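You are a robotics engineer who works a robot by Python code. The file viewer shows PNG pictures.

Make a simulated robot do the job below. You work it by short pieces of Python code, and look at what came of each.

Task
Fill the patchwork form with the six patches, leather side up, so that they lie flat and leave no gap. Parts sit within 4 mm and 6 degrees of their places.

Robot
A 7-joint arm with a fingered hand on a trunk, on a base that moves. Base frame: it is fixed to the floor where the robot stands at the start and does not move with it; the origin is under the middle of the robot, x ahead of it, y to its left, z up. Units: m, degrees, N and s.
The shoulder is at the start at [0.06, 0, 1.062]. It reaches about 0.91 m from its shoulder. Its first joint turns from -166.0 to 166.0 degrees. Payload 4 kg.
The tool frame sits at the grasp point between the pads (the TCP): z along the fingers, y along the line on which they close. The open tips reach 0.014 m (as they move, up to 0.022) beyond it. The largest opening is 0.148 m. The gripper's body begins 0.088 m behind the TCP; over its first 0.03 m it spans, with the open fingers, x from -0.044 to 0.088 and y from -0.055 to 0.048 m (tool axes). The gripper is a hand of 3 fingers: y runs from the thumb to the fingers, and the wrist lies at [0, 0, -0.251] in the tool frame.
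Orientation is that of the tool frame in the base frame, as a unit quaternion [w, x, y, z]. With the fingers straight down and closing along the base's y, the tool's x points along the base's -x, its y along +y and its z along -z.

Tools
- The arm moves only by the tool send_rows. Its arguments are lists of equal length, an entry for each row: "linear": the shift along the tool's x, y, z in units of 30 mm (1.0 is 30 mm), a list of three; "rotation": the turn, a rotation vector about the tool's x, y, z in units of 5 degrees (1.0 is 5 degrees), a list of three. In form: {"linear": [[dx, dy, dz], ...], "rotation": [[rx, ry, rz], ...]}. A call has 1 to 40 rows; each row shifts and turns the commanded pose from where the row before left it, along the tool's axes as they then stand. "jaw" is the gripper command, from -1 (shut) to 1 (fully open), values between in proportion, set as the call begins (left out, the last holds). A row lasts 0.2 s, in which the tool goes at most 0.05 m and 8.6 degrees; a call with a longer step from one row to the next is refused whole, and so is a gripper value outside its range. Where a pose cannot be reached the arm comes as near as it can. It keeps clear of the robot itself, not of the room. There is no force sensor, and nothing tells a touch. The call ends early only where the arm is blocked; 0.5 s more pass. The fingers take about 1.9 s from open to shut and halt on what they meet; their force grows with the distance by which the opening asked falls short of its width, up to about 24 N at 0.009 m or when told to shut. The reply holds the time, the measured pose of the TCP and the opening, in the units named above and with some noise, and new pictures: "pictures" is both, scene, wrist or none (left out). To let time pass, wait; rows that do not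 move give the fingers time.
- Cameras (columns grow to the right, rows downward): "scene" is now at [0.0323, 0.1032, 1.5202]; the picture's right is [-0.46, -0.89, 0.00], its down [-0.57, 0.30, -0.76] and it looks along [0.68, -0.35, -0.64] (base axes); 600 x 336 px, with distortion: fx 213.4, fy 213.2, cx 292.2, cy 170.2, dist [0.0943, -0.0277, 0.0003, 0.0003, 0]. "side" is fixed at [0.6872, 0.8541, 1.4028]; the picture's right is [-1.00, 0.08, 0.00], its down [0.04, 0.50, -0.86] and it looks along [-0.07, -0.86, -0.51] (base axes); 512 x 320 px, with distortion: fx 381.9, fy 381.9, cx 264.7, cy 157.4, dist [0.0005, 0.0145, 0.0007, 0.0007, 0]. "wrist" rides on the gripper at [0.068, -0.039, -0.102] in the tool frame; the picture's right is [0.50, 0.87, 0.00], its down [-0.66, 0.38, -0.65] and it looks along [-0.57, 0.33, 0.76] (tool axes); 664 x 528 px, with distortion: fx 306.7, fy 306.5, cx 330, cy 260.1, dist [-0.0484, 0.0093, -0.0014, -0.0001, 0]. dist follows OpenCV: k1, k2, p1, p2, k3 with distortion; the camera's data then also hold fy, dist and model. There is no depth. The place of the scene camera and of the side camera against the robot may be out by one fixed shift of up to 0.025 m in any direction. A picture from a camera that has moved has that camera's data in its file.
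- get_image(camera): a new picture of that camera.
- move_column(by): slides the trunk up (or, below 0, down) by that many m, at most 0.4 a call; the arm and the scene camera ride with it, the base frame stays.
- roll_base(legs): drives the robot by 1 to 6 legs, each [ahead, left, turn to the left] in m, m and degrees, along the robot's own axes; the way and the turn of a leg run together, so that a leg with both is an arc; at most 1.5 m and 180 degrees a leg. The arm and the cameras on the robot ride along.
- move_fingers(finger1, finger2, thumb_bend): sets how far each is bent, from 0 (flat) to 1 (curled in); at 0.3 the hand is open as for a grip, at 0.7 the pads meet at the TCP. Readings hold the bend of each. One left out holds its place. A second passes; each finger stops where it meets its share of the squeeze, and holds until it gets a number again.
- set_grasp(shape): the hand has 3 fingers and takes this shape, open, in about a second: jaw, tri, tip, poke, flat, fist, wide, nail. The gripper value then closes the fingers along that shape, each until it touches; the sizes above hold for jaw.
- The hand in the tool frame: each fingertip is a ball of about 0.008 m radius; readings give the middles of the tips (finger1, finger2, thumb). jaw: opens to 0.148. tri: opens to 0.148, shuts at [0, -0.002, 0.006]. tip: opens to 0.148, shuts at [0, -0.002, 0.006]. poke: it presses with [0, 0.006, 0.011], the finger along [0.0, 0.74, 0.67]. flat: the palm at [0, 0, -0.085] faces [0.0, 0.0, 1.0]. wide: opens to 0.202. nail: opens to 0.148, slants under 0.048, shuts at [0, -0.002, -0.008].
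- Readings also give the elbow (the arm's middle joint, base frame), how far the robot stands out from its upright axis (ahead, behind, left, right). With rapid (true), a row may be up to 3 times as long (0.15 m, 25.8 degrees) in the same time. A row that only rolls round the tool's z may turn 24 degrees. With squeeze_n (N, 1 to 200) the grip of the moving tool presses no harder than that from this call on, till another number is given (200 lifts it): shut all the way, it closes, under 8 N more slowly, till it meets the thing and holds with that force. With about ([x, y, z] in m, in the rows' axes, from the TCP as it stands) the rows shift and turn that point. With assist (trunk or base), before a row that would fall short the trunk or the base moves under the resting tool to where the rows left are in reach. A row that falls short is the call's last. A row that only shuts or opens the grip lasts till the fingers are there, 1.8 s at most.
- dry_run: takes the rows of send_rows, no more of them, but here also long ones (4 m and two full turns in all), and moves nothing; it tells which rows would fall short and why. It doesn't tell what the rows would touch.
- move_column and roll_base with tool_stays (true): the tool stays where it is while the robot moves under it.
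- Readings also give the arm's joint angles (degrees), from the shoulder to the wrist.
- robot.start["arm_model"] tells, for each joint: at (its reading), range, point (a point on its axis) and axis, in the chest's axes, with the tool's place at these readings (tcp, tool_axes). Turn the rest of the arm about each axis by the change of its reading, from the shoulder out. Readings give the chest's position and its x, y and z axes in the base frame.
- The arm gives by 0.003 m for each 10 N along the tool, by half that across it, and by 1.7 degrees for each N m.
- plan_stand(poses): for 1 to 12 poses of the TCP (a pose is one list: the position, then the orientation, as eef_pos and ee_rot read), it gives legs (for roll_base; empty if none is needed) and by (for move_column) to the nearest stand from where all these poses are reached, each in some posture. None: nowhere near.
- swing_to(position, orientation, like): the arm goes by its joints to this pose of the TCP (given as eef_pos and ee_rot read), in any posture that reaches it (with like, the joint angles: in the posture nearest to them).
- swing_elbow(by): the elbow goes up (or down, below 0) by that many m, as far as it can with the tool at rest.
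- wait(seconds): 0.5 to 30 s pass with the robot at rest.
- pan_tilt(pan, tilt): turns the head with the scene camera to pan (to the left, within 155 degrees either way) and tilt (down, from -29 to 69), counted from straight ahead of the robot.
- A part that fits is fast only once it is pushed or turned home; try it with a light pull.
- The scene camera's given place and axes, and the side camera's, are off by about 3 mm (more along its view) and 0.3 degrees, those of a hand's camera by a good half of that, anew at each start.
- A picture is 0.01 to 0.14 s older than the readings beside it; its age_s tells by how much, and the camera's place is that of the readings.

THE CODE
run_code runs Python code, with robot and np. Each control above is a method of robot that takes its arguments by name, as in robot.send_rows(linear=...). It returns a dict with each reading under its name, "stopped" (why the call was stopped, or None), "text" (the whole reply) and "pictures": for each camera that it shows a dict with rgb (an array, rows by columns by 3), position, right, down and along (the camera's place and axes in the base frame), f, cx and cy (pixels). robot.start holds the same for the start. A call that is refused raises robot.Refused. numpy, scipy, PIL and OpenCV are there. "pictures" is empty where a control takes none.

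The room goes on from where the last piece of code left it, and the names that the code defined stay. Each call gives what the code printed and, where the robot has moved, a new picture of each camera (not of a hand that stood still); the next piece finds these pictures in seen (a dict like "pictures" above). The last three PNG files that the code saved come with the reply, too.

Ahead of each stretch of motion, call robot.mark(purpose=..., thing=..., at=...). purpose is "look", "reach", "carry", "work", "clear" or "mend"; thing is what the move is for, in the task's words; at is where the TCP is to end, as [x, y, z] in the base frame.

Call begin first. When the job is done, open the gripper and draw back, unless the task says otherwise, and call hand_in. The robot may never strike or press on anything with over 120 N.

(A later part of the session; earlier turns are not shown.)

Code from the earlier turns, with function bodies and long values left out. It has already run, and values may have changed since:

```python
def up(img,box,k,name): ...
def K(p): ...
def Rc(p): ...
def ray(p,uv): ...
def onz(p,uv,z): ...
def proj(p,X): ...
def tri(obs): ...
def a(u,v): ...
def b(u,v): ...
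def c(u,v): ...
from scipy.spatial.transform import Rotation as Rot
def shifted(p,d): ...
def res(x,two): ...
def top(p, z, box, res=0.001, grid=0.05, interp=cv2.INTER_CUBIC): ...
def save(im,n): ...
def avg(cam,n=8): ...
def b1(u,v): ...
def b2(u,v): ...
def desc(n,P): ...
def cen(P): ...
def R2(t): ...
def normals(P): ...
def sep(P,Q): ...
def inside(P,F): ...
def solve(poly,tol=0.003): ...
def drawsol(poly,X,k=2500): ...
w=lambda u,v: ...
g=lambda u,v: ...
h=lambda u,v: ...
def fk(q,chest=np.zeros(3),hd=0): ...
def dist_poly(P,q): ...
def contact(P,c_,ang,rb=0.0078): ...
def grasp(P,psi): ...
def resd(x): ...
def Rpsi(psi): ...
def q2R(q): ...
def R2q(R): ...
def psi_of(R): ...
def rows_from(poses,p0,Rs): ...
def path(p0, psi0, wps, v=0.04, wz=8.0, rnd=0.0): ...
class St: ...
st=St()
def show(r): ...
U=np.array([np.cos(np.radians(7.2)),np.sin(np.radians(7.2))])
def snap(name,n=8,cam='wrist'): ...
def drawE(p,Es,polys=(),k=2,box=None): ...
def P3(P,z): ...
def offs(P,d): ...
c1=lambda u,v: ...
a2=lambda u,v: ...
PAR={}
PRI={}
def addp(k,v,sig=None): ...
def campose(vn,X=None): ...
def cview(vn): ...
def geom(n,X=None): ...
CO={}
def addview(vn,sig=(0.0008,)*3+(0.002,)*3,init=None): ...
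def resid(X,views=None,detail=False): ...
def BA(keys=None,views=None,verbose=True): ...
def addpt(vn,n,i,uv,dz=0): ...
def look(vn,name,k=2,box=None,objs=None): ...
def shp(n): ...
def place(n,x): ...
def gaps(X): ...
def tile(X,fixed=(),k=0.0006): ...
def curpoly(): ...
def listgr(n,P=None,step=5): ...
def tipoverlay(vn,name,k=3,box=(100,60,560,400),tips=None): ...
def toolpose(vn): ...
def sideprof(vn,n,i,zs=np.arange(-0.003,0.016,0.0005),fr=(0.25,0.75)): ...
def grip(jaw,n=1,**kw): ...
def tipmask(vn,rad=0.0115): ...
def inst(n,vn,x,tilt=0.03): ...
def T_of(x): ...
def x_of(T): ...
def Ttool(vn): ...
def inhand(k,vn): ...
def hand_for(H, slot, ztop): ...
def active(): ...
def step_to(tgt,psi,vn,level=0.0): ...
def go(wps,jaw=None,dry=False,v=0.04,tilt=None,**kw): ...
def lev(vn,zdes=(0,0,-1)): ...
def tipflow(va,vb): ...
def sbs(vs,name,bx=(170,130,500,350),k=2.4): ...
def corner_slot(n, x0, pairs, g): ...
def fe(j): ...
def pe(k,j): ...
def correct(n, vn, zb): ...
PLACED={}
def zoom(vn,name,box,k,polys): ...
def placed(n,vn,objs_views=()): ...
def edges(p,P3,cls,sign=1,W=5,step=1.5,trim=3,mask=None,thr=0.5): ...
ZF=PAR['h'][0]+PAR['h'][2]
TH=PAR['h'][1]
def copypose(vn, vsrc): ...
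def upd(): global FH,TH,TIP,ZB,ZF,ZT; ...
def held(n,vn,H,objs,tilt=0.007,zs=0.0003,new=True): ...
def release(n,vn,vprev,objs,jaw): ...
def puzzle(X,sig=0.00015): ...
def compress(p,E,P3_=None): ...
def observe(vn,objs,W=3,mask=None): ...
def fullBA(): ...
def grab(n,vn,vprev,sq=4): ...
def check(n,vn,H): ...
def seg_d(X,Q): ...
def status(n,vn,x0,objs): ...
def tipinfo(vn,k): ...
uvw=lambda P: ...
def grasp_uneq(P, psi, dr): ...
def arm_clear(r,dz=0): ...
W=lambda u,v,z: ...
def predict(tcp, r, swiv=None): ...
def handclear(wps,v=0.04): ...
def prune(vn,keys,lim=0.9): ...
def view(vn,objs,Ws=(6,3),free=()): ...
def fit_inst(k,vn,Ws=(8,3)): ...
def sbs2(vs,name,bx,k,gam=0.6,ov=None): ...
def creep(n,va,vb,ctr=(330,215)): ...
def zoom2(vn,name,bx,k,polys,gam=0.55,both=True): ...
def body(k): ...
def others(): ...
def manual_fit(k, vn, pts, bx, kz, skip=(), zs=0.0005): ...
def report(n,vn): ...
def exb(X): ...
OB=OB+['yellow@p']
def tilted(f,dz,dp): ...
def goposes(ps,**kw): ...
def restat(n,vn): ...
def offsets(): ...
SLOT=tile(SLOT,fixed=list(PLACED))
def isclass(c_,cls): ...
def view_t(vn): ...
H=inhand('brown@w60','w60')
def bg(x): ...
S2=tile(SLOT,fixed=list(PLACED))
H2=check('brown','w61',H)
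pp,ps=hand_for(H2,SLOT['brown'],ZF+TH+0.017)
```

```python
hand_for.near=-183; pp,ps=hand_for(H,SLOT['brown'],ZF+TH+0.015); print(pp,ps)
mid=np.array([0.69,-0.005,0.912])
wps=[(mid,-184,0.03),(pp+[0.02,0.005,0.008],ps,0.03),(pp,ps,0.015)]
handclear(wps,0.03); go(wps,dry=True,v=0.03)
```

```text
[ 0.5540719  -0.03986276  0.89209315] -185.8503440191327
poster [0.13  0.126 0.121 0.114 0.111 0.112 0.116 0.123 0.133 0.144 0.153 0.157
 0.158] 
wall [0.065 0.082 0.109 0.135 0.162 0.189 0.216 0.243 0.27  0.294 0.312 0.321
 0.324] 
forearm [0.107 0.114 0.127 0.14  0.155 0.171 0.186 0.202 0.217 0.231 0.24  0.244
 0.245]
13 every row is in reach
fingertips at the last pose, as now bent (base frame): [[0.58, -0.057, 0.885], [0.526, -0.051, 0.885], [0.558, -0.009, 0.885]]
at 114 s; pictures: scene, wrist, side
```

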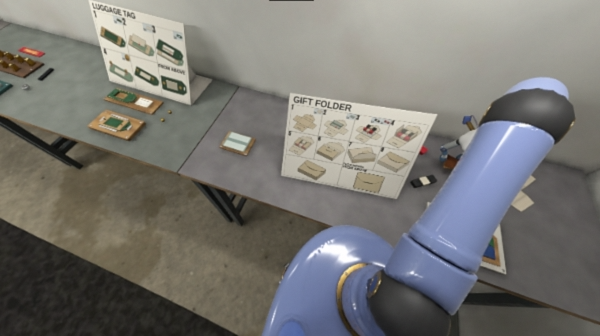

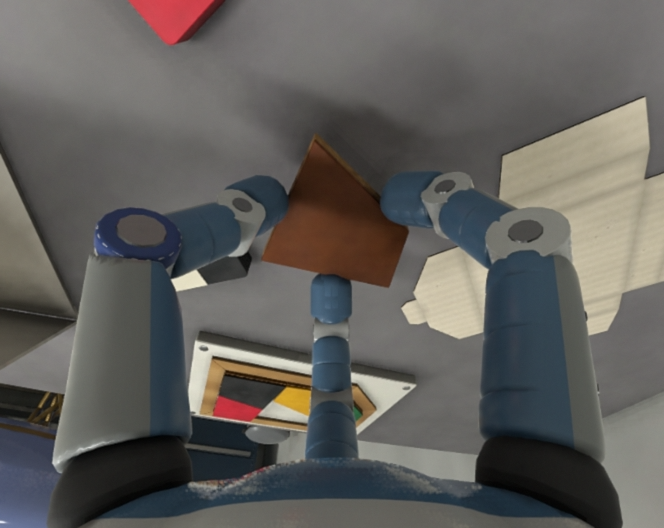

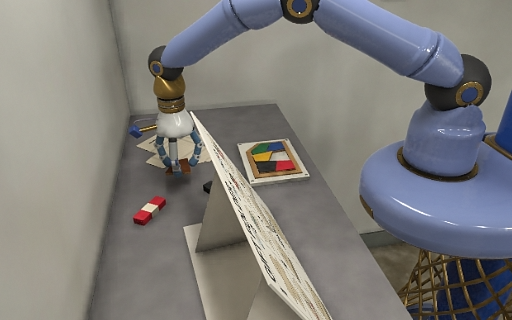

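```python
k='brown@w61'
manual_fit(k,'w61',[(0,0,(108,724)),(1,0,(744,864)),(2,0,(843,582)),(3,0,(374,126))],(240,115,430,305),5,skip=(3,))
H2=inhand(k,'w61')
hand_for.near=-183; pp,ps=hand_for(H2,SLOT['brown'],ZF+TH+0.015); print(pp,ps)
wps=[(mid,-184,0.03),(pp+[0.02,0.005,0.008],ps,0.03),(pp,ps,0.015)]
r=go(wps,v=0.03)
H3=held('brown','w62',H2,OB,tilt=0.007,zs=0.0005); creep('brown','w61','w62')
zoom2('w62','z.png',(220,95,450,325),4,body('brown@w62')+others())
```

```text
brown@w61 point res px [-0.1  0.5 -0.   0.1  0.3  0.4 -0.3  0.3]
  in hand: xy mm [-0.81  2.76] yaw -176.67 top below TCP mm 5.46 tilt deg [ 0.17 -0.21]
[ 0.55379201 -0.03989336  0.89184434] -185.846009798818
t 117.4 stop None pos [0.5526, -0.0373, 0.8905] psi 174.04 z [ 0.0021  0.0019 -1.    ] gap 0.0443 bend [0.57, 0.58, 0.59] 
  q [29.1, 32.5, -18.1, 123.0, 21.7, 27.4, 39.1] base [0.1958, 0.1829, 7.2] chest [0.1918, 0.185, 1.1488] elbow [0.4446, 0.1052, 1.4147]
  rows 13 tips [[0.0264, 0.016, 0.0046], [-0.0271, 0.0149, 0.0065], [0.0001, -0.0286, 0.0057]]
  dropped ('w62', 'fin', 0) 2.3
  dropped ('w62', 'fin', 3) 1.4
  dropped ('w62', 'black@p', 0) 1.4
w62 tool [ 0.5529 -0.0384  0.891 ] psi 174.10 z [ 0.002  0.002 -1.   ] rms 0.24 sd [0.14 0.12 0.08]
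brown@w62 {0: 54, 1: 39, 2: 47, 3: 45} res [(0, 0.0), (0, -0.2), (1, 0.2), (1, 0.1), (2, -0.3), (2, -0.5), (3, 0.9), (3, -0.2)]
  in hand: xy mm [-0.94  3.48] yaw -176.66 top below TCP mm 5.24 tilt deg [-0.03  0.29]
ERR mm [-0.86  0.72] deg -0.05 bottom above floor mm 14.4 tips above floor 13.9 tilt [ 0.11 -0.4 ]
  gaps to frame [42.8  0.4 44.8 56.8 38.1] {'red': 0.8, 'green': 20.8, 'blue': 2.6, 'black': 1.3, 'yellow': 2.3}
   0 outward px [-0.07 -0.35] [323. 274.]
   1 outward px [1.2  2.02] [398. 261.]
   2 outward px [1.05 1.12] [347. 173.]
   3 outward px [-3.3  -2.07] [282. 211.]
   tips [[1.7100000381469727, 1.0700000524520874], [0.9900000095367432, -0.1899999976158142], [1.4700000286102295, 1.5399999618530273]]
at 117 s; pictures: scene, wrist, side, z.png
```

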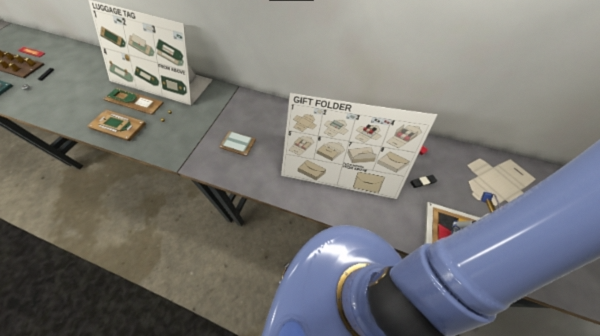

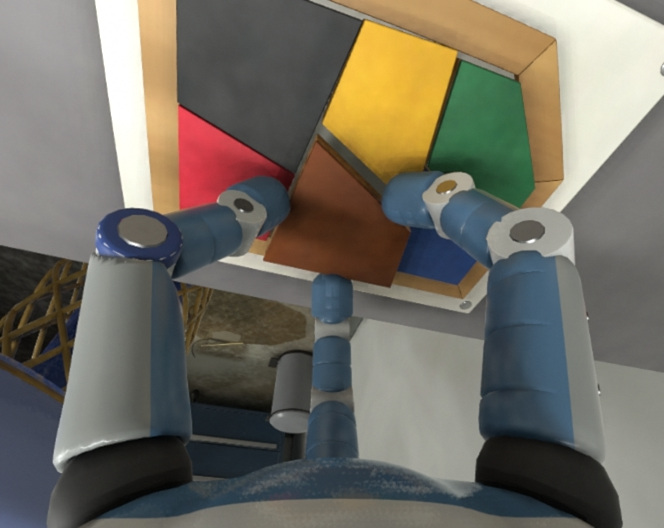

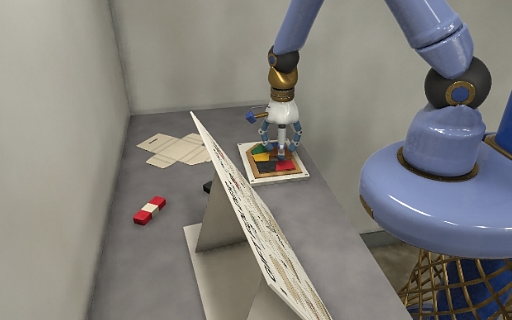

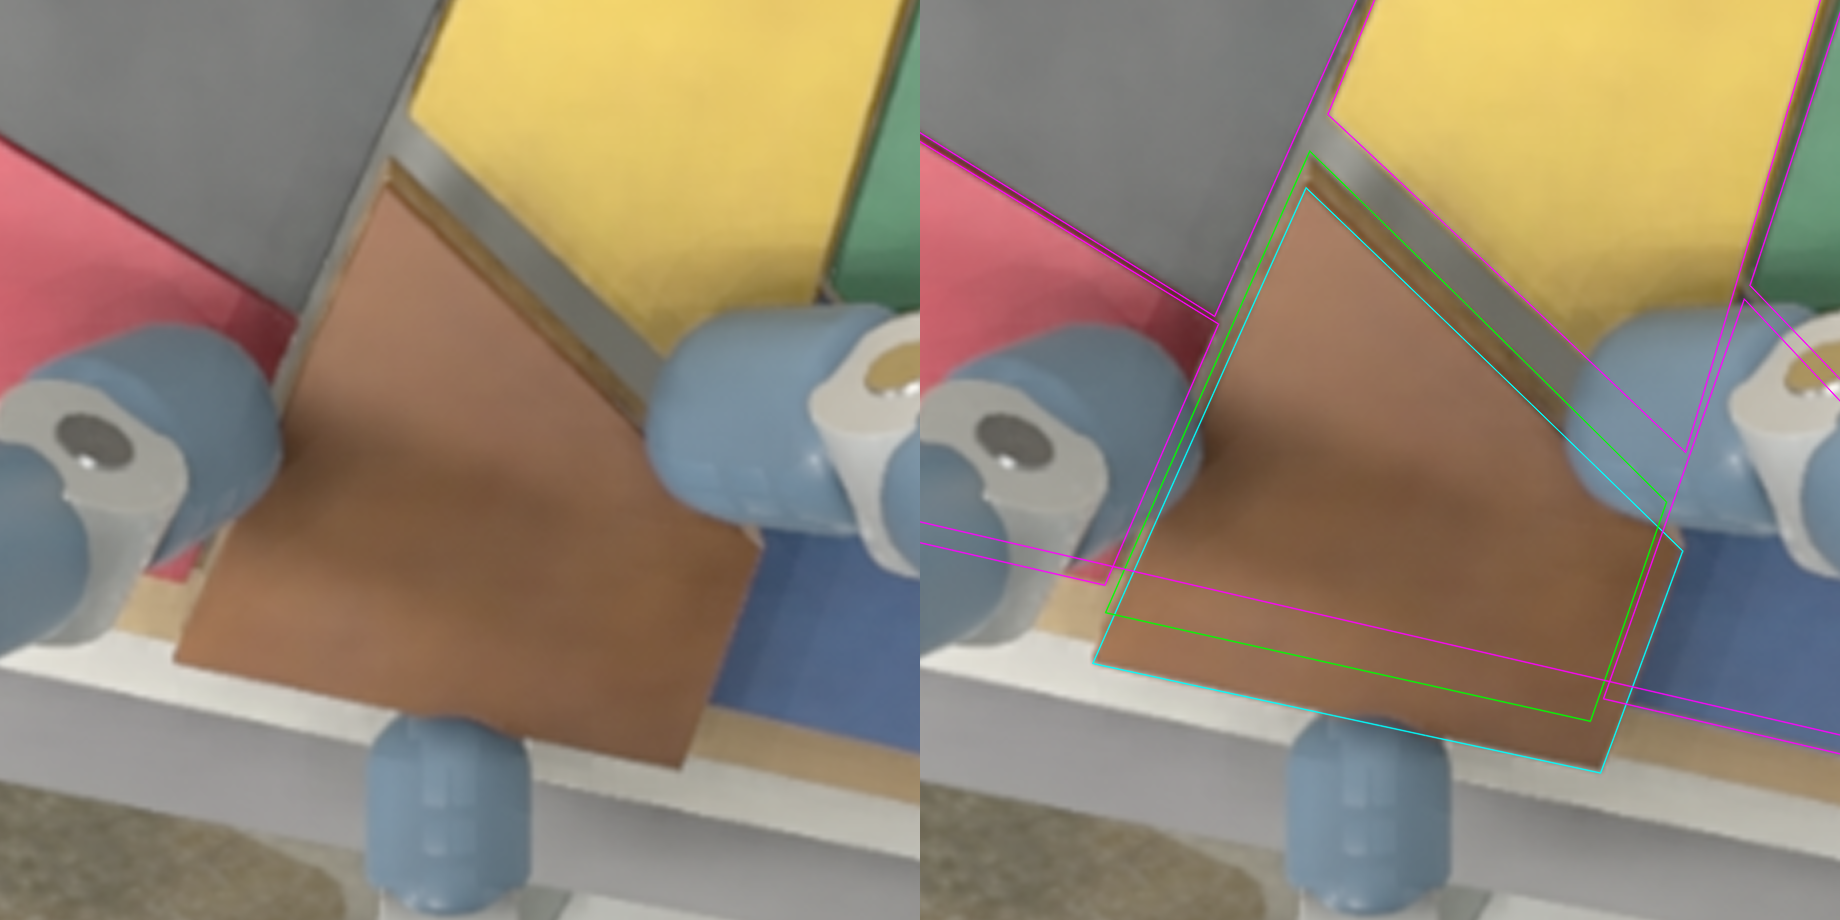

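```python
k='brown@w62'
manual_fit(k,'w62',[(0,0,(174,660)),(1,0,(682,770)),(2,0,(763,547)),(3,0,(387,184))],(220,95,450,325),4,skip=(3,))
H3=report('brown','w62')
TIPS=np.array([[0.0272,0.016,0.0065],[-0.0271,0.0149,0.0065],[0,-0.0289,0.0058]])
def plan_tilt(vn,H,rv,slot,ztip):
    T=Ttool(vn); x=PAR['brown@'+vn]; dy=(slot[2]-x[2]+np.pi)%(2*np.pi)-np.pi
    Tn=T.copy(); Tn[:3,:3]=Rot.from_rotvec(rv).as_matrix()@Rot.from_rotvec([0,0,dy]).as_matrix()@T[:3,:3]
    Tp=Tn@H; c=Tp[:3,3]-Tp[:3,2]*TH
    Tn[:2,3]+=slot[:2]-c[:2]
    tips=TIPS@Tn[:3,:3].T+Tn[:3,3]; Tn[2,3]+=ZF+ztip-(tips[[0,2],2].min()-0.0085)
    tips=TIPS@Tn[:3,:3].T+Tn[:3,3]; Tp=Tn@H
    B_=np.c_[shp('brown'),np.full(4,-TH)]@Tp[:3,:3].T+Tp[:3,3]
    print('tip bottoms',((tips[:,2]-0.0085-ZF)*1e3).round(1),'underside',((B_[:,2]-ZF)*1e3).round(1),(inside(B_[:,:2],PAR['fin'].reshape(-1,2))*1e3).round(1),{m:round(float(sep(B_[:,:2],geom(q)[:,:2]))*1e3,1) for m,q in PLACED.items()})
    return st.p+Tn[:3,3]-T[:3,3],st.psi+np.degrees(dy)
sl=S2['brown'].copy(); sl[:2]+=0.0002*U; SLOT['brown']=sl
a=np.array([0.417,-0.909,0]); rv=np.radians(4)*a
p1,ps1=plan_tilt('w62',H3,rv,sl,0.0095); print(p1,ps1,p1-st.p)
```

```text
brown@w62 point res px [-0.1  0.6 -0.1  0.3 -0.   0.2 -0.2  0.2]
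  in hand: xy mm [-1.04  3.55] yaw -176.54 top below TCP mm 5.50 tilt deg [ 0.1  -0.04]
ERR mm [-0.76  0.64] deg 0.07 underside corners [14.1 14.1 14.2 14.2] tips above floor 13.9
  underside to frame [43.   0.5 44.7 56.7 38. ] {'red': 0.9, 'green': 20.6, 'blue': 2.4, 'black': 1.3, 'yellow': 2.3}
tip bottoms [ 9.5  6.2 10.2] underside [ 7.6  6.3  8.8 11.5] [43.7  1.4 44.  55.6 37.2] {'red': 1.5, 'green': 19.6, 'blue': 1.6, 'black': 2.0, 'yellow': 1.2}
[ 0.55380688 -0.04094612  0.88631519] -185.9199594089967 [ 1.48718418e-05 -1.05275394e-03 -5.52915435e-03]
at 117 s; pictures: none, as the robot has not moved
```

```python
tilt0=st.tilt.copy()
r=go([(np.r_[p1[:2],st.p[2]-0.0015],ps1,0.003),(p1,ps1,0.003)],tilt=st.tilt+rv)
H4=held('brown','w63',H3,OB,tilt=0.007,zs=0.0003); creep('brown','w62','w63'); report('brown','w63')
zoom2('w63','z.png',(220,95,450,325),4,body('brown@w63')+others())
```

```text
t 118.8 stop None pos [0.555, -0.04, 0.8868] psi 174.03 z [ 0.0658  0.0346 -0.9972] gap 0.0436 bend [0.57, 0.57, 0.59] 
  q [36.2, 32.2, -12.8, 124.2, 26.2, 24.9, 32.3] base [0.1958, 0.1829, 7.2] chest [0.1917, 0.1848, 1.1488] elbow [0.4303, 0.0792, 1.4146]
  rows 5 tips [[0.0264, 0.016, 0.0046], [-0.0271, 0.0169, 0.0061], [0.0001, -0.0286, 0.0057]]
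  dropped ('w63', 'fin', 0) 2.0
  dropped ('w63', 'fin', 3) 1.5
  dropped ('w63', 'black@p', 0) 1.2
  dropped ('w63', 'red@p', 3) 1.0
w63 tool [ 0.5537 -0.0404  0.8859] psi 174.00 z [ 0.0663  0.0339 -0.9972] rms 0.30 sd [0.14 0.12 0.08]
brown@w63 {0: 54, 1: 38, 2: 47, 3: 49} res [(0, -0.0), (0, -0.5), (1, 0.2), (1, 0.0), (2, -0.6), (2, -0.6), (3, 0.8), (3, -0.3)]
  in hand: xy mm [-1.02  3.89] yaw -176.02 top below TCP mm 5.68 tilt deg [-0.33  0.84]
ERR mm [ 0.21 -1.48] deg 0.48 bottom above floor mm 8.7 tips above floor 8.7 tilt [ 2.19 -4.68]
  gaps to frame [45.4  1.2 42.3 54.4 37.4] {'red': 2.9, 'green': 18.8, 'blue': -0.1, 'black': 3.2, 'yellow': 0.9}
   0 outward px [-0.38 -1.92] [326. 274.]
   1 outward px [0.72 0.37] [399. 262.]
   2 outward px [ 0.52 -0.9 ] [348. 173.]
   3 outward px [-0.35 -1.46] [284. 211.]
   tips [[0.5, -0.44999998807907104], [1.4800000190734863, -0.9900000095367432], [0.46000000834465027, 0.10999999940395355]]
  in hand: xy mm [-1.02  3.89] yaw -176.02 top below TCP mm 5.68 tilt deg [-0.33  0.84]
ERR mm [ 0.21 -1.48] deg 0.48 underside corners [ 7.5  5.9  8.9 12.4] tips above floor 8.7
  underside to frame [45.1  2.  42.5 54.  36.6] {'red': 2.5, 'green': 18.2, 'blue': -0.0, 'black': 2.8, 'yellow': 0.3}
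at 119 s; pictures: scene, wrist, side, z.png
```

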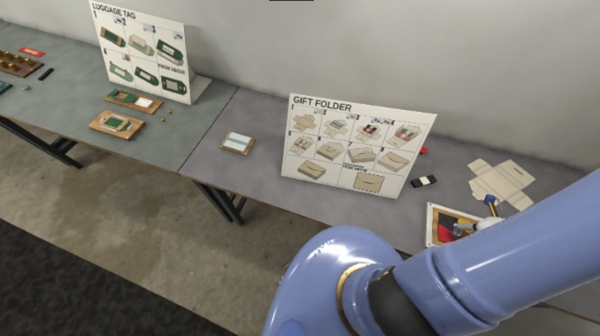

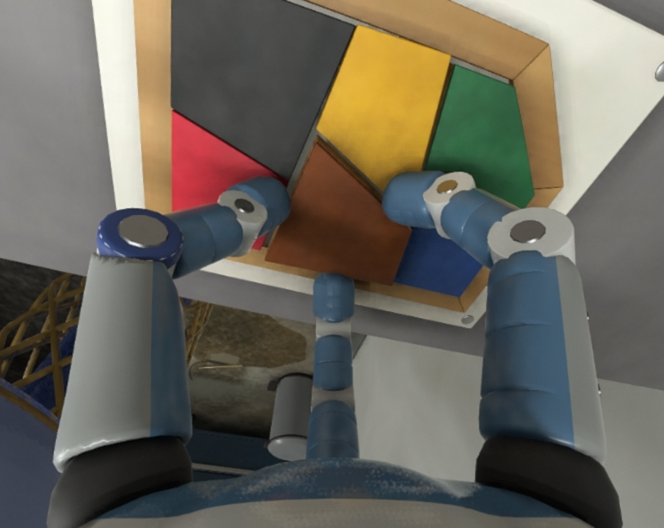

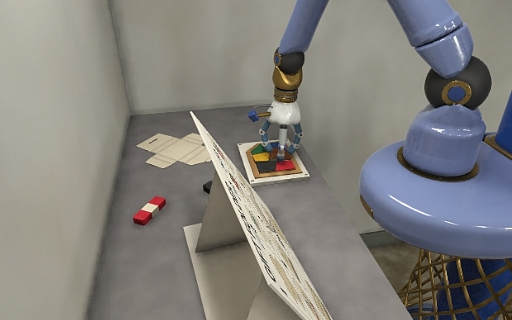

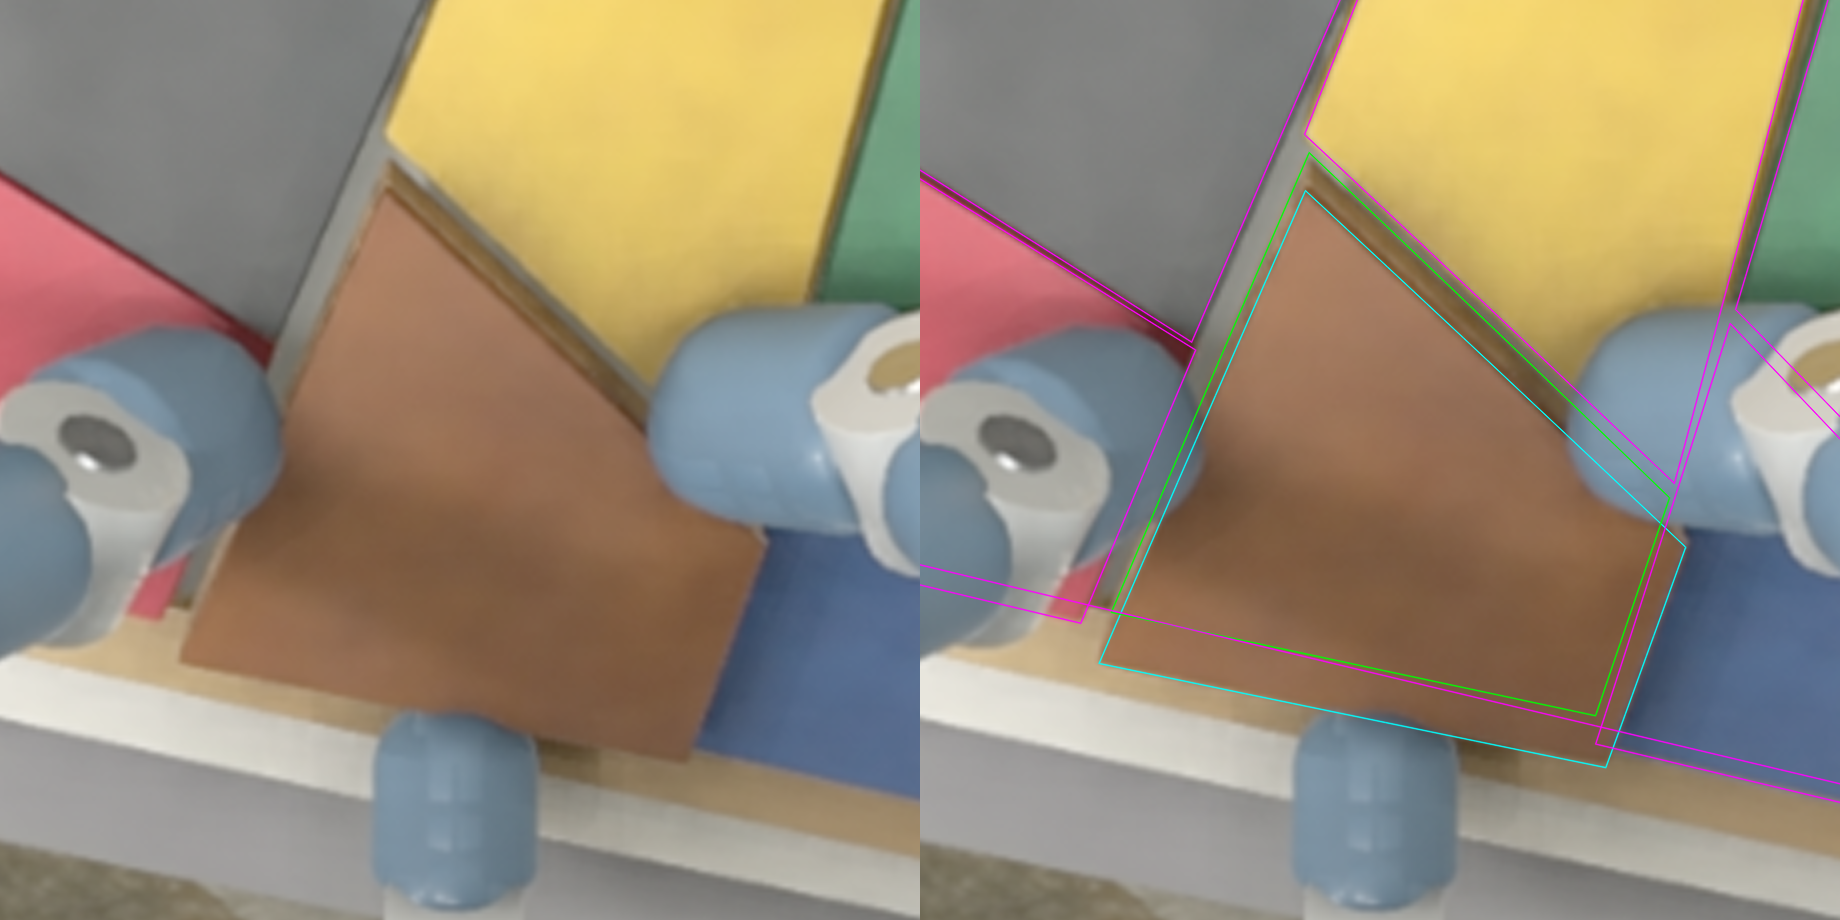

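```python
k='brown@w63'
manual_fit(k,'w63',[(0,0,(180,661)),(1,0,(689,763)),(2,0,(767,543)),(3,0,(387,188))],(220,95,450,325),4,skip=(3,))
H4=report('brown','w63')
x=PAR[k]; Q=geom(k); B_=Q-T_of(x)[:3,2]*TH
Y=geom('yellow@p')[:,:2]; print(np.round(B_*1e3,1)); print(np.round(Y*1e3,1)); print(np.round(geom('blue@p')*1e3,1))
pt,nn=pe('yellow@p',2); print('to yellow',[(round(float((pt-B_[i,:2])@nn*1e3),2)) for i in (2,3)])
pt,nn=pe('blue@p',0); print('to blue',[(round(float((pt-B_[i,:2])@nn*1e3),2)) for i in (1,2)])
pt,nn=fe(1); print('to frame',[(round(float((pt-B_[i,:2])@nn*1e3),2)) for i in (0,1)])
zoom2('w63','z.png',(290,115,430,300),6,body('brown@w63')+others())
```

```text
brown@w63 point res px [ 0.1  0.5 -0.4  0.5 -0.1  0.1 -0.4  0. ]
  in hand: xy mm [-1.21  3.97] yaw -175.83 top below TCP mm 5.83 tilt deg [-0.47  0.6 ]
ERR mm [ 0.4  -1.58] deg 0.68 underside corners [ 7.6  5.7  8.7 12.2] tips above floor 8.7
  underside to frame [45.3  2.  42.4 53.8 36.6] {'red': 2.6, 'green': 18.0, 'blue': -0.2, 'black': 2.8, 'yellow': 0.2}
[[528.6 -17.8 869.7]
 [537.7 -80.4 867.8]
 [570.4 -70.  870.8]
 [588.7 -18.7 874.3]]
[[629.3 -49.8]
 [623.9 -17.6]
 [589.2 -17.9]
 [572.  -69.4]]
[[ 590.1  -64.6  871.4]
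 [ 535.6  -80.8  871.4]
 [ 540.7 -121.6  871.4]
 [ 572.9 -117.4  871.4]]
to yellow [1.34, 0.2]
to blue [-0.2, 0.39]
to frame [2.05, 2.91]
at 119 s; pictures: z.png
```

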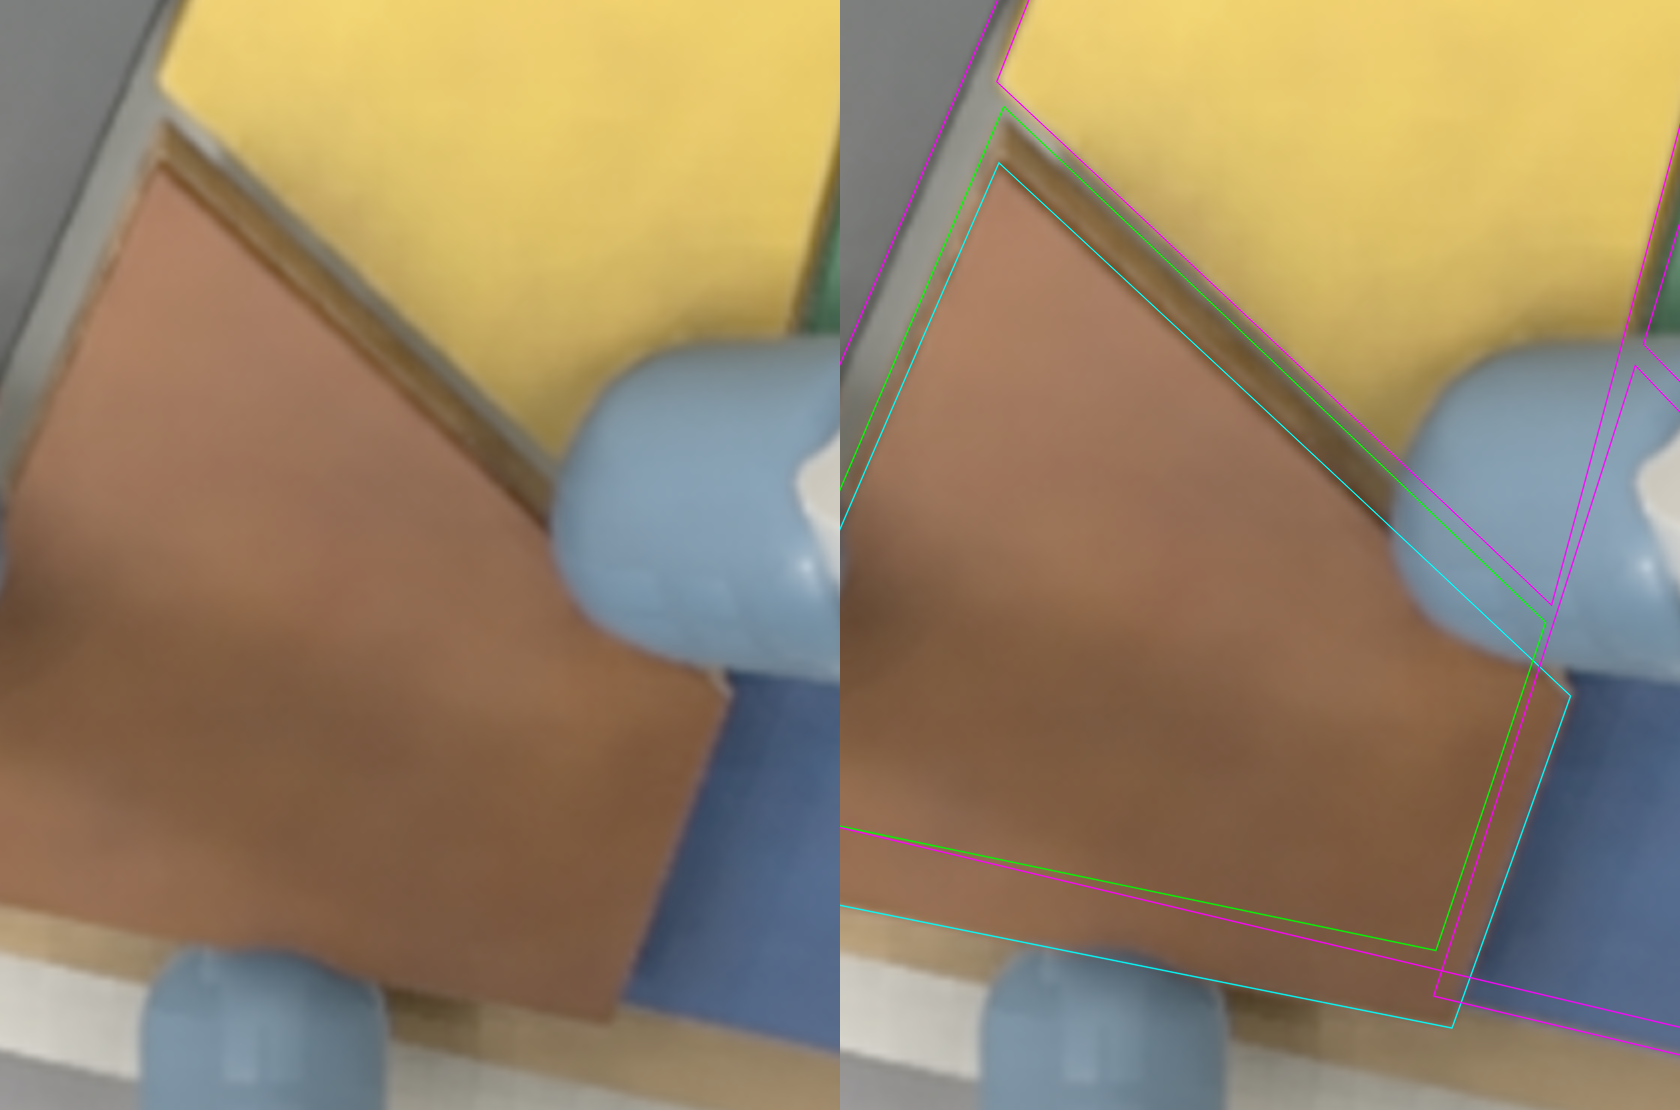

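```python
r=go([(st.p+[-0.0005,0.0011,0.0002],st.psi-0.5)])
H5=held('brown','w64',H4,OB,tilt=0.004,zs=0.0002); creep('brown','w63','w64'); report('brown','w64')
zoom2('w64','z.png',(220,95,450,325),4,body('brown@w64')+others())
```

```text
t 119.5 stop None pos [0.5538, -0.0382, 0.8876] psi 173.58 z [ 0.0659  0.0323 -0.9973] gap 0.043 bend [0.57, 0.57, 0.59] 
  q [35.9, 32.0, -13.0, 124.5, 26.3, 24.8, 32.8] base [0.1958, 0.1829, 7.2] chest [0.1918, 0.185, 1.1488] elbow [0.4334, 0.0869, 1.4157]
  rows 3 tips [[0.0273, 0.017, 0.0062], [-0.0268, 0.0159, 0.0062], [0.0001, -0.0286, 0.0057]]
  dropped ('w64', 'blue@p', 0) 2.8
  dropped ('w64', 'fin', 0) 2.3
  dropped ('w64', 'fin', 3) 1.5
  dropped ('w64', 'black@p', 0) 1.1
w64 tool [ 0.5534 -0.039   0.8865] psi 173.55 z [ 0.0659  0.0335 -0.9973] rms 0.34 sd [0.15 0.13 0.08]
brown@w64 {0: 54, 1: 39, 2: 48, 3: 43} res [(0, 0.2), (0, -0.6), (1, 0.0), (1, 0.0), (2, -0.1), (2, -0.2), (3, 0.6), (3, -0.3)]
  in hand: xy mm [-0.85  3.94] yaw -176.77 top below TCP mm 5.83 tilt deg [-0.72  0.66]
ERR mm [-0.29 -0.1 ] deg -0.7 bottom above floor mm 9.2 tips above floor 9.3 tilt [ 2.56 -4.51]
  gaps to frame [43.5  0.9 44.2 55.9 37.3] {'red': 1.4, 'green': 19.9, 'blue': 1.7, 'black': 2.5, 'yellow': 1.1}
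   0 outward px [0.16 0.25] [325. 273.]
   1 outward px [-0.95 -0.47] [400. 261.]
   2 outward px [0.3  1.44] [348. 173.]
   3 outward px [-1.16  0.48] [286. 210.]
   tips [[-0.5099999904632568, 0.8500000238418579], [-0.7099999785423279, -0.10999999940395355], [0.20000000298023224, 0.12999999523162842]]
  in hand: xy mm [-0.85  3.94] yaw -176.77 top below TCP mm 5.83 tilt deg [-0.72  0.66]
ERR mm [-0.29 -0.1 ] deg -0.7 underside corners [ 8.3  6.1  9.1 12.9] tips above floor 9.3
  underside to frame [43.1  1.6 44.5 55.5 36.6] {'red': 0.9, 'green': 19.3, 'blue': 1.9, 'black': 2.0, 'yellow': 0.5}
at 120 s; pictures: scene, wrist, side, z.png
```

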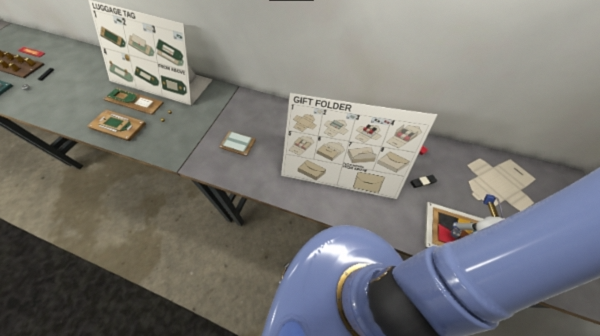

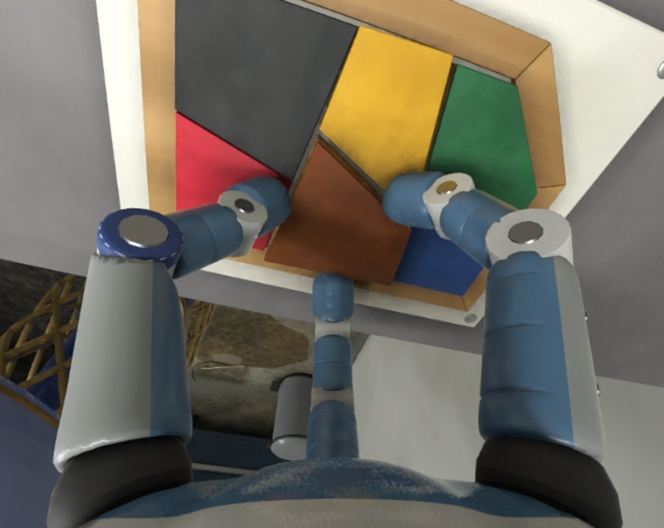

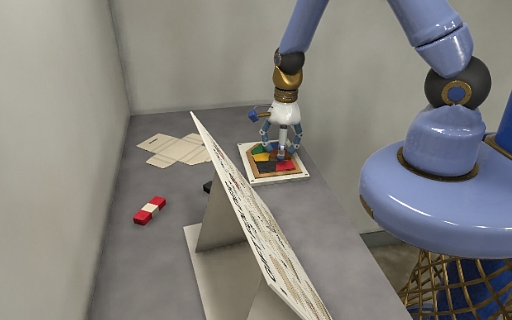

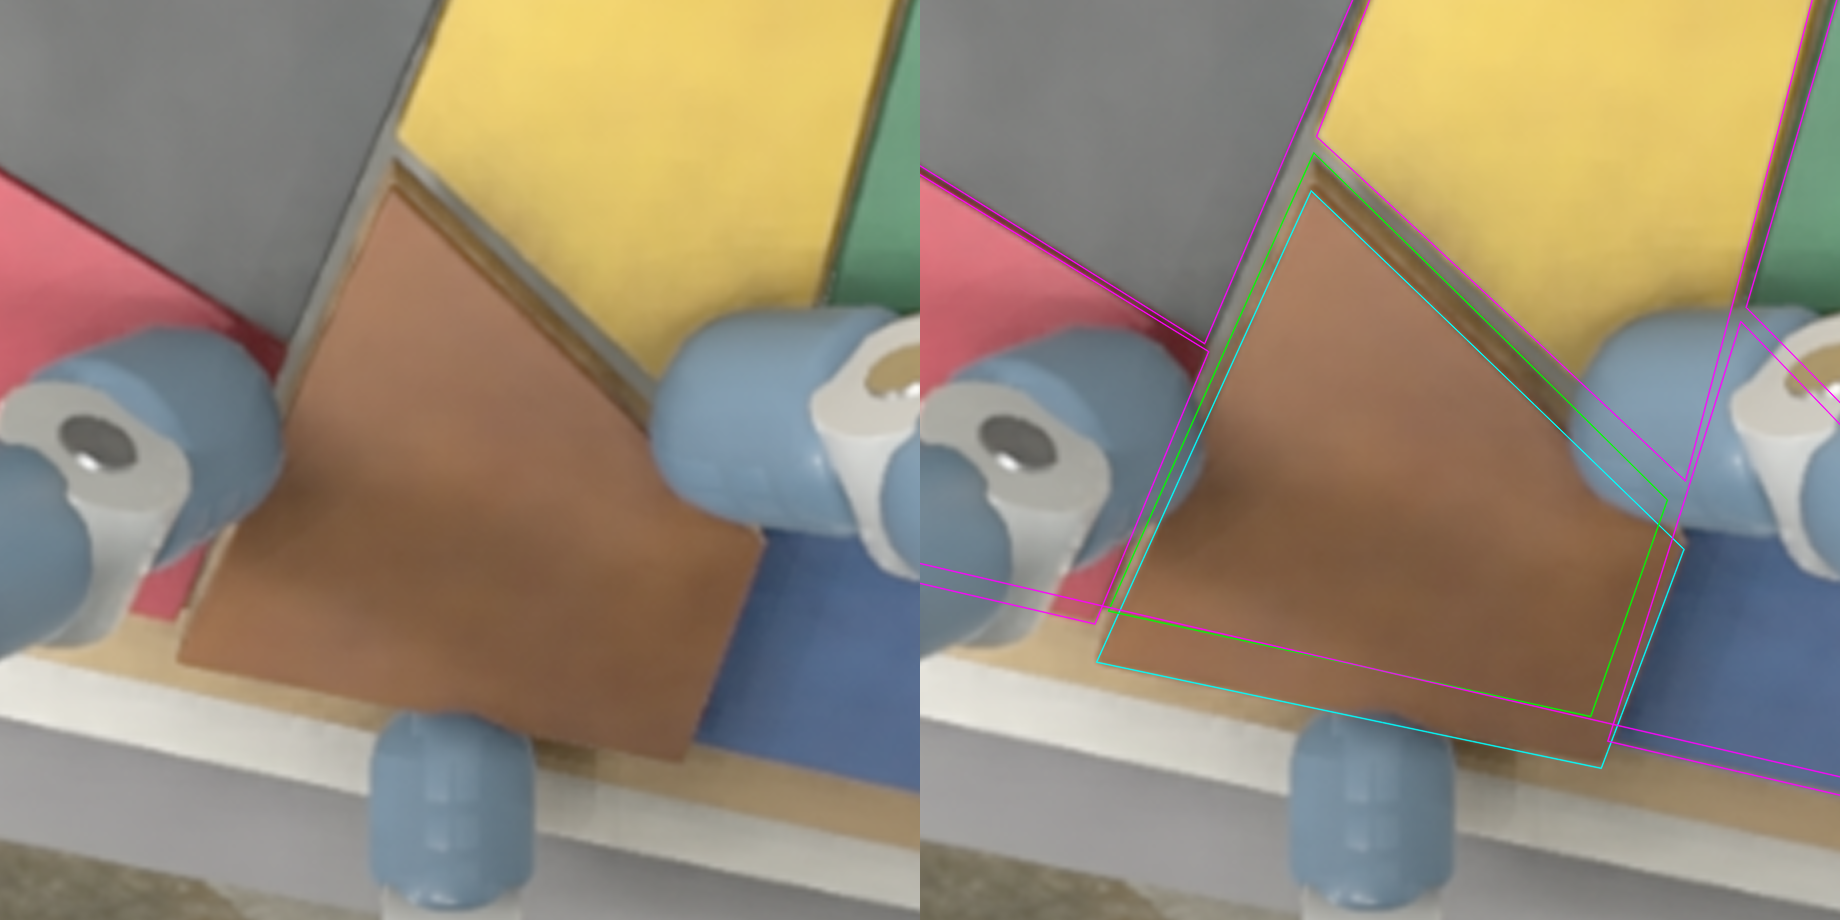

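```python
ok=release('brown','w65','w64',OB,-0.27); print(ok)
zoom2('w65','z.png',(220,95,450,325),4,body('brown@w65')+others())
```

```text
t 120.7 stop None pos [0.5537, -0.0383, 0.8875] psi 173.46 z [ 0.066   0.0343 -0.9972] gap 0.053 bend [0.55, 0.55, 0.56] 
  q [35.9, 32.0, -13.0, 124.5, 26.3, 24.8, 32.8] base [0.1958, 0.1829, 7.2] chest [0.1918, 0.185, 1.1488] elbow [0.4334, 0.0869, 1.4157]
  tips [[0.0307, 0.0171, 0.0063], [-0.0298, 0.0182, 0.0075], [-0.0006, -0.0349, 0.0055]]
  dropped ('w65', 'fin', 0) 2.4
  dropped ('w65', 'fin', 3) 1.4
  dropped ('w65', 'blue@p', 0) 1.3
  dropped ('w65', 'black@p', 0) 1.1
w65 tool [ 0.5533 -0.0389  0.8864] psi 173.54 z [ 0.0655  0.0332 -0.9973] rms 0.33 sd [0.14 0.12 0.08]
brown@w65 {0: 70, 1: 39, 2: 54, 3: 62} res [(0, 0.0), (0, -0.1), (1, -0.2), (1, 0.4), (2, 0.1), (2, -0.4), (3, 0.2), (3, -0.2)]
landed shift mm [ 0.33 -0.73] deg 0.57 top above flat mm 0.93 tilt [-0.   -0.67]
True
at 121 s; pictures: scene, wrist, side, z.png
```

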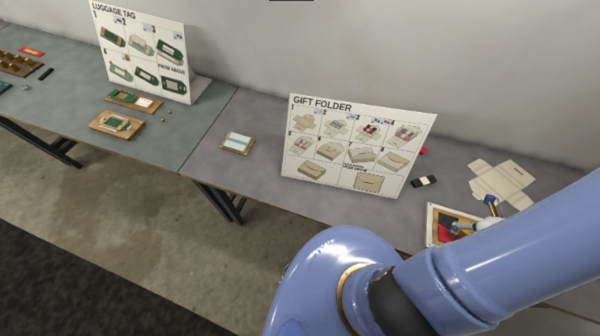

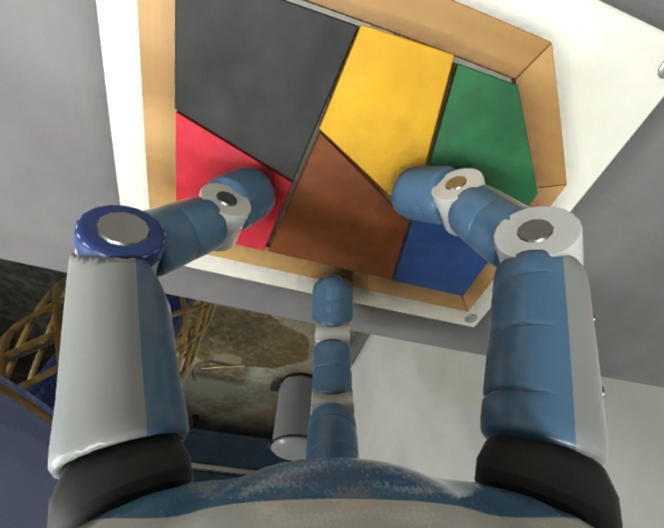

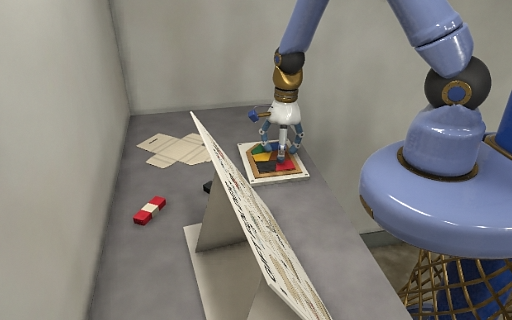

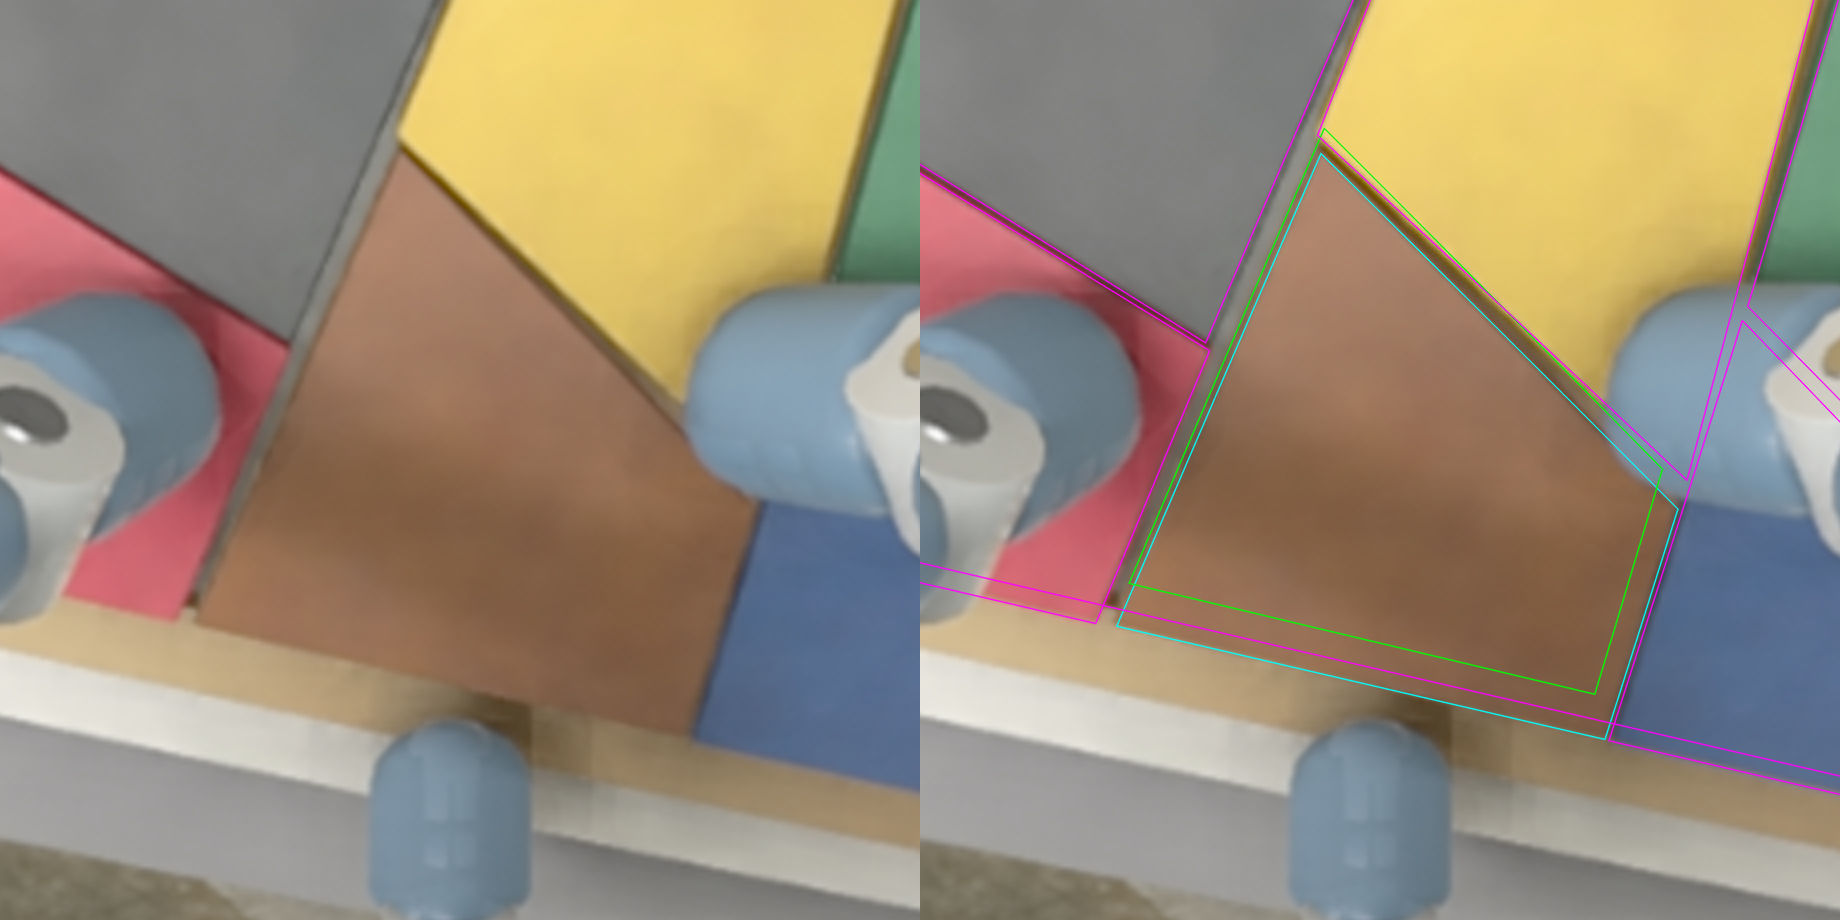

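```python
placed('brown','w65')
robot.mark(purpose="clear",thing="brown patch",at=[float(st.p[0]),float(st.p[1]),0.945])
r=go([(st.p+[0,0,0.012],st.psi,0.012),(st.p+[0,0,0.06],st.psi,0.03)],tilt=tilt0)
OB6=OB+['brown@p']
view('w66',OB6)
zoom2('w66','z.png',(170,90,510,380),3,others())
```

```text
rms px 0.33 big [(('w65', 'fout', 2), np.float64(-0.9))]
placed brown [ 0.55418767 -0.04380205 -0.0426584 ] gaps to frame [44.8  0.9 42.9 55.1 37.6] {'red@p': np.float64(2.6), 'green@p': np.float64(19.4), 'blue@p': np.float64(0.6), 'black@p': np.float64(3.0), 'yellow@p': np.float64(1.1)}
t 122.1 stop None pos [0.555, -0.0379, 0.9462] psi 173.58 z [ 0.0019 -0.0021 -1.    ] gap 0.0529 bend [0.55, 0.55, 0.56] 
  q [24.6, 24.9, -23.2, 122.3, 16.4, 35.6, 44.4] base [0.1958, 0.1829, 7.2] chest [0.1918, 0.1851, 1.1488] elbow [0.4102, 0.1276, 1.4379]
  rows 5 tips [[0.0307, 0.0171, 0.0063], [-0.0308, 0.0175, 0.0067], [-0.0006, -0.0349, 0.0055]]
  dropped ('w66', 'fin', 1) 2.3
  dropped ('w66', 'blue@p', 0) 1.0
w66 tool [ 0.5534 -0.0389  0.9462] psi 173.67 z [ 6.0e-04 -2.4e-03 -1.0e+00] rms 0.29 sd [0.24 0.23 0.12]
at 122 s; pictures: scene, wrist, side
```

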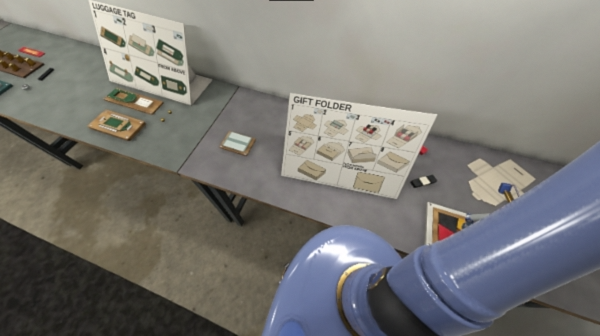

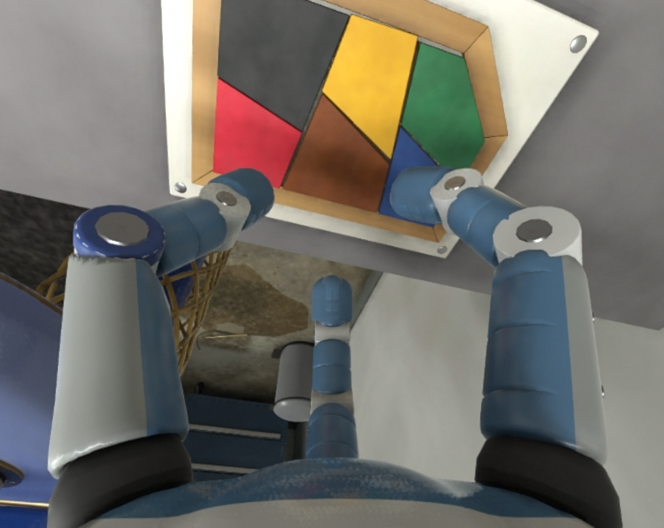

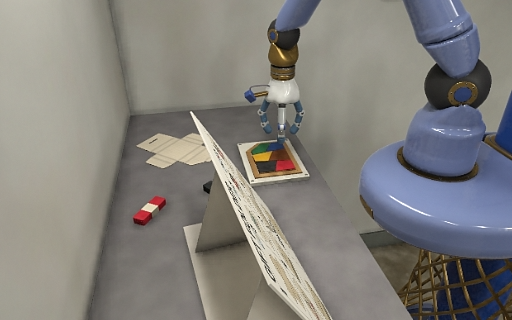

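```python
OB=OB6
m=tipmask('w66')
for n in PLACED:
    k=n+'@p'; x0=PAR[k].copy()
    kk=inst(n,'w66',np.r_[x0,ZF+TH,0,0],0.05); 
    try:
        fit_inst(kk,'w66',(3,2)); x=PAR[kk]; print('   ',n,'shift',((x[:2]-x0[:2])*1e3).round(1),'top above flat %.1f'%((x[3]-ZF-TH)*1e3),'tilt',np.degrees(x[4:]).round(1))
    except Exception as e: print(n,e)
    CO['w66',kk]=[]
offsets()
zoom2('w66','final.png',(180,0,520,260),3,[geom(k) for k in PLACED.values()] if False else others())
```

```text
red@w66 {0: 67, 1: 61, 3: 40} res [(0, -0.0), (0, 0.0), (1, -0.0), (1, 0.0), (3, 0.0), (3, -0.0)]
    red shift [-0.2 -0. ] top above flat -0.2 tilt [ 0.3 -0.2]
green@w66 {0: 55, 1: 24, 2: 16, 3: 53, 4: 31} res [(0, 0.0), (0, 0.1), (1, 0.0), (1, -0.0), (2, -0.2), (2, 0.1), (3, 0.1), (3, 0.0), (4, 0.1), (4, -0.2)]
    green shift [0.1 0.2] top above flat 1.0 tilt [ 1.4 -2.4]
blue@w66 {0: 49, 1: 10, 3: 30} res [(0, -0.0), (0, 0.0), (1, -0.0), (1, -0.0), (3, 0.0), (3, -0.0)]
    blue shift [-0.5 -1.2] top above flat -1.6 tilt [-0.3  0.5]
black@w66 {0: 26, 1: 51, 2: 66, 3: 80} res [(1, -0.0), (1, 0.0), (2, -0.0), (2, 0.0), (3, -0.0), (3, 0.0)]
    black shift [-0.2  0.1] top above flat -0.6 tilt [ 1.2 -1.4]
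yellow@w66 {0: 46, 1: 54, 2: 63, 3: 80} res [(0, -0.1), (0, 0.2), (1, -0.0), (1, -0.0), (2, 0.1), (2, -0.0), (3, -0.0), (3, -0.0)]
    yellow shift [-0.1 -0.1] top above flat 0.2 tilt [0.3 0.8]
brown@w66 {0: 64, 1: 16, 2: 64, 3: 67} res [(0, -0.1), (0, 0.0), (1, -0.1), (1, 0.2), (2, 0.0), (2, -0.1), (3, 0.1), (3, -0.1)]
    brown shift [0.6 0.4] top above flat 2.1 tilt [ 0.4 -2. ]
red off nominal mm [-0.9  0.5] deg -0.2 worst corner 1.1
green off nominal mm [-0.6 -0.8] deg 0.5 worst corner 1.1
blue off nominal mm [-0.9 -0.6] deg -0.3 worst corner 1.2
black off nominal mm [-1.4  0.7] deg -0.7 worst corner 1.9
yellow off nominal mm [0.6 0.4] deg 2.0 worst corner 1.7
brown off nominal mm [-0.4 -1. ] deg 0.0 worst corner 1.1
at 122 s; pictures: none, as the robot has not moved
```

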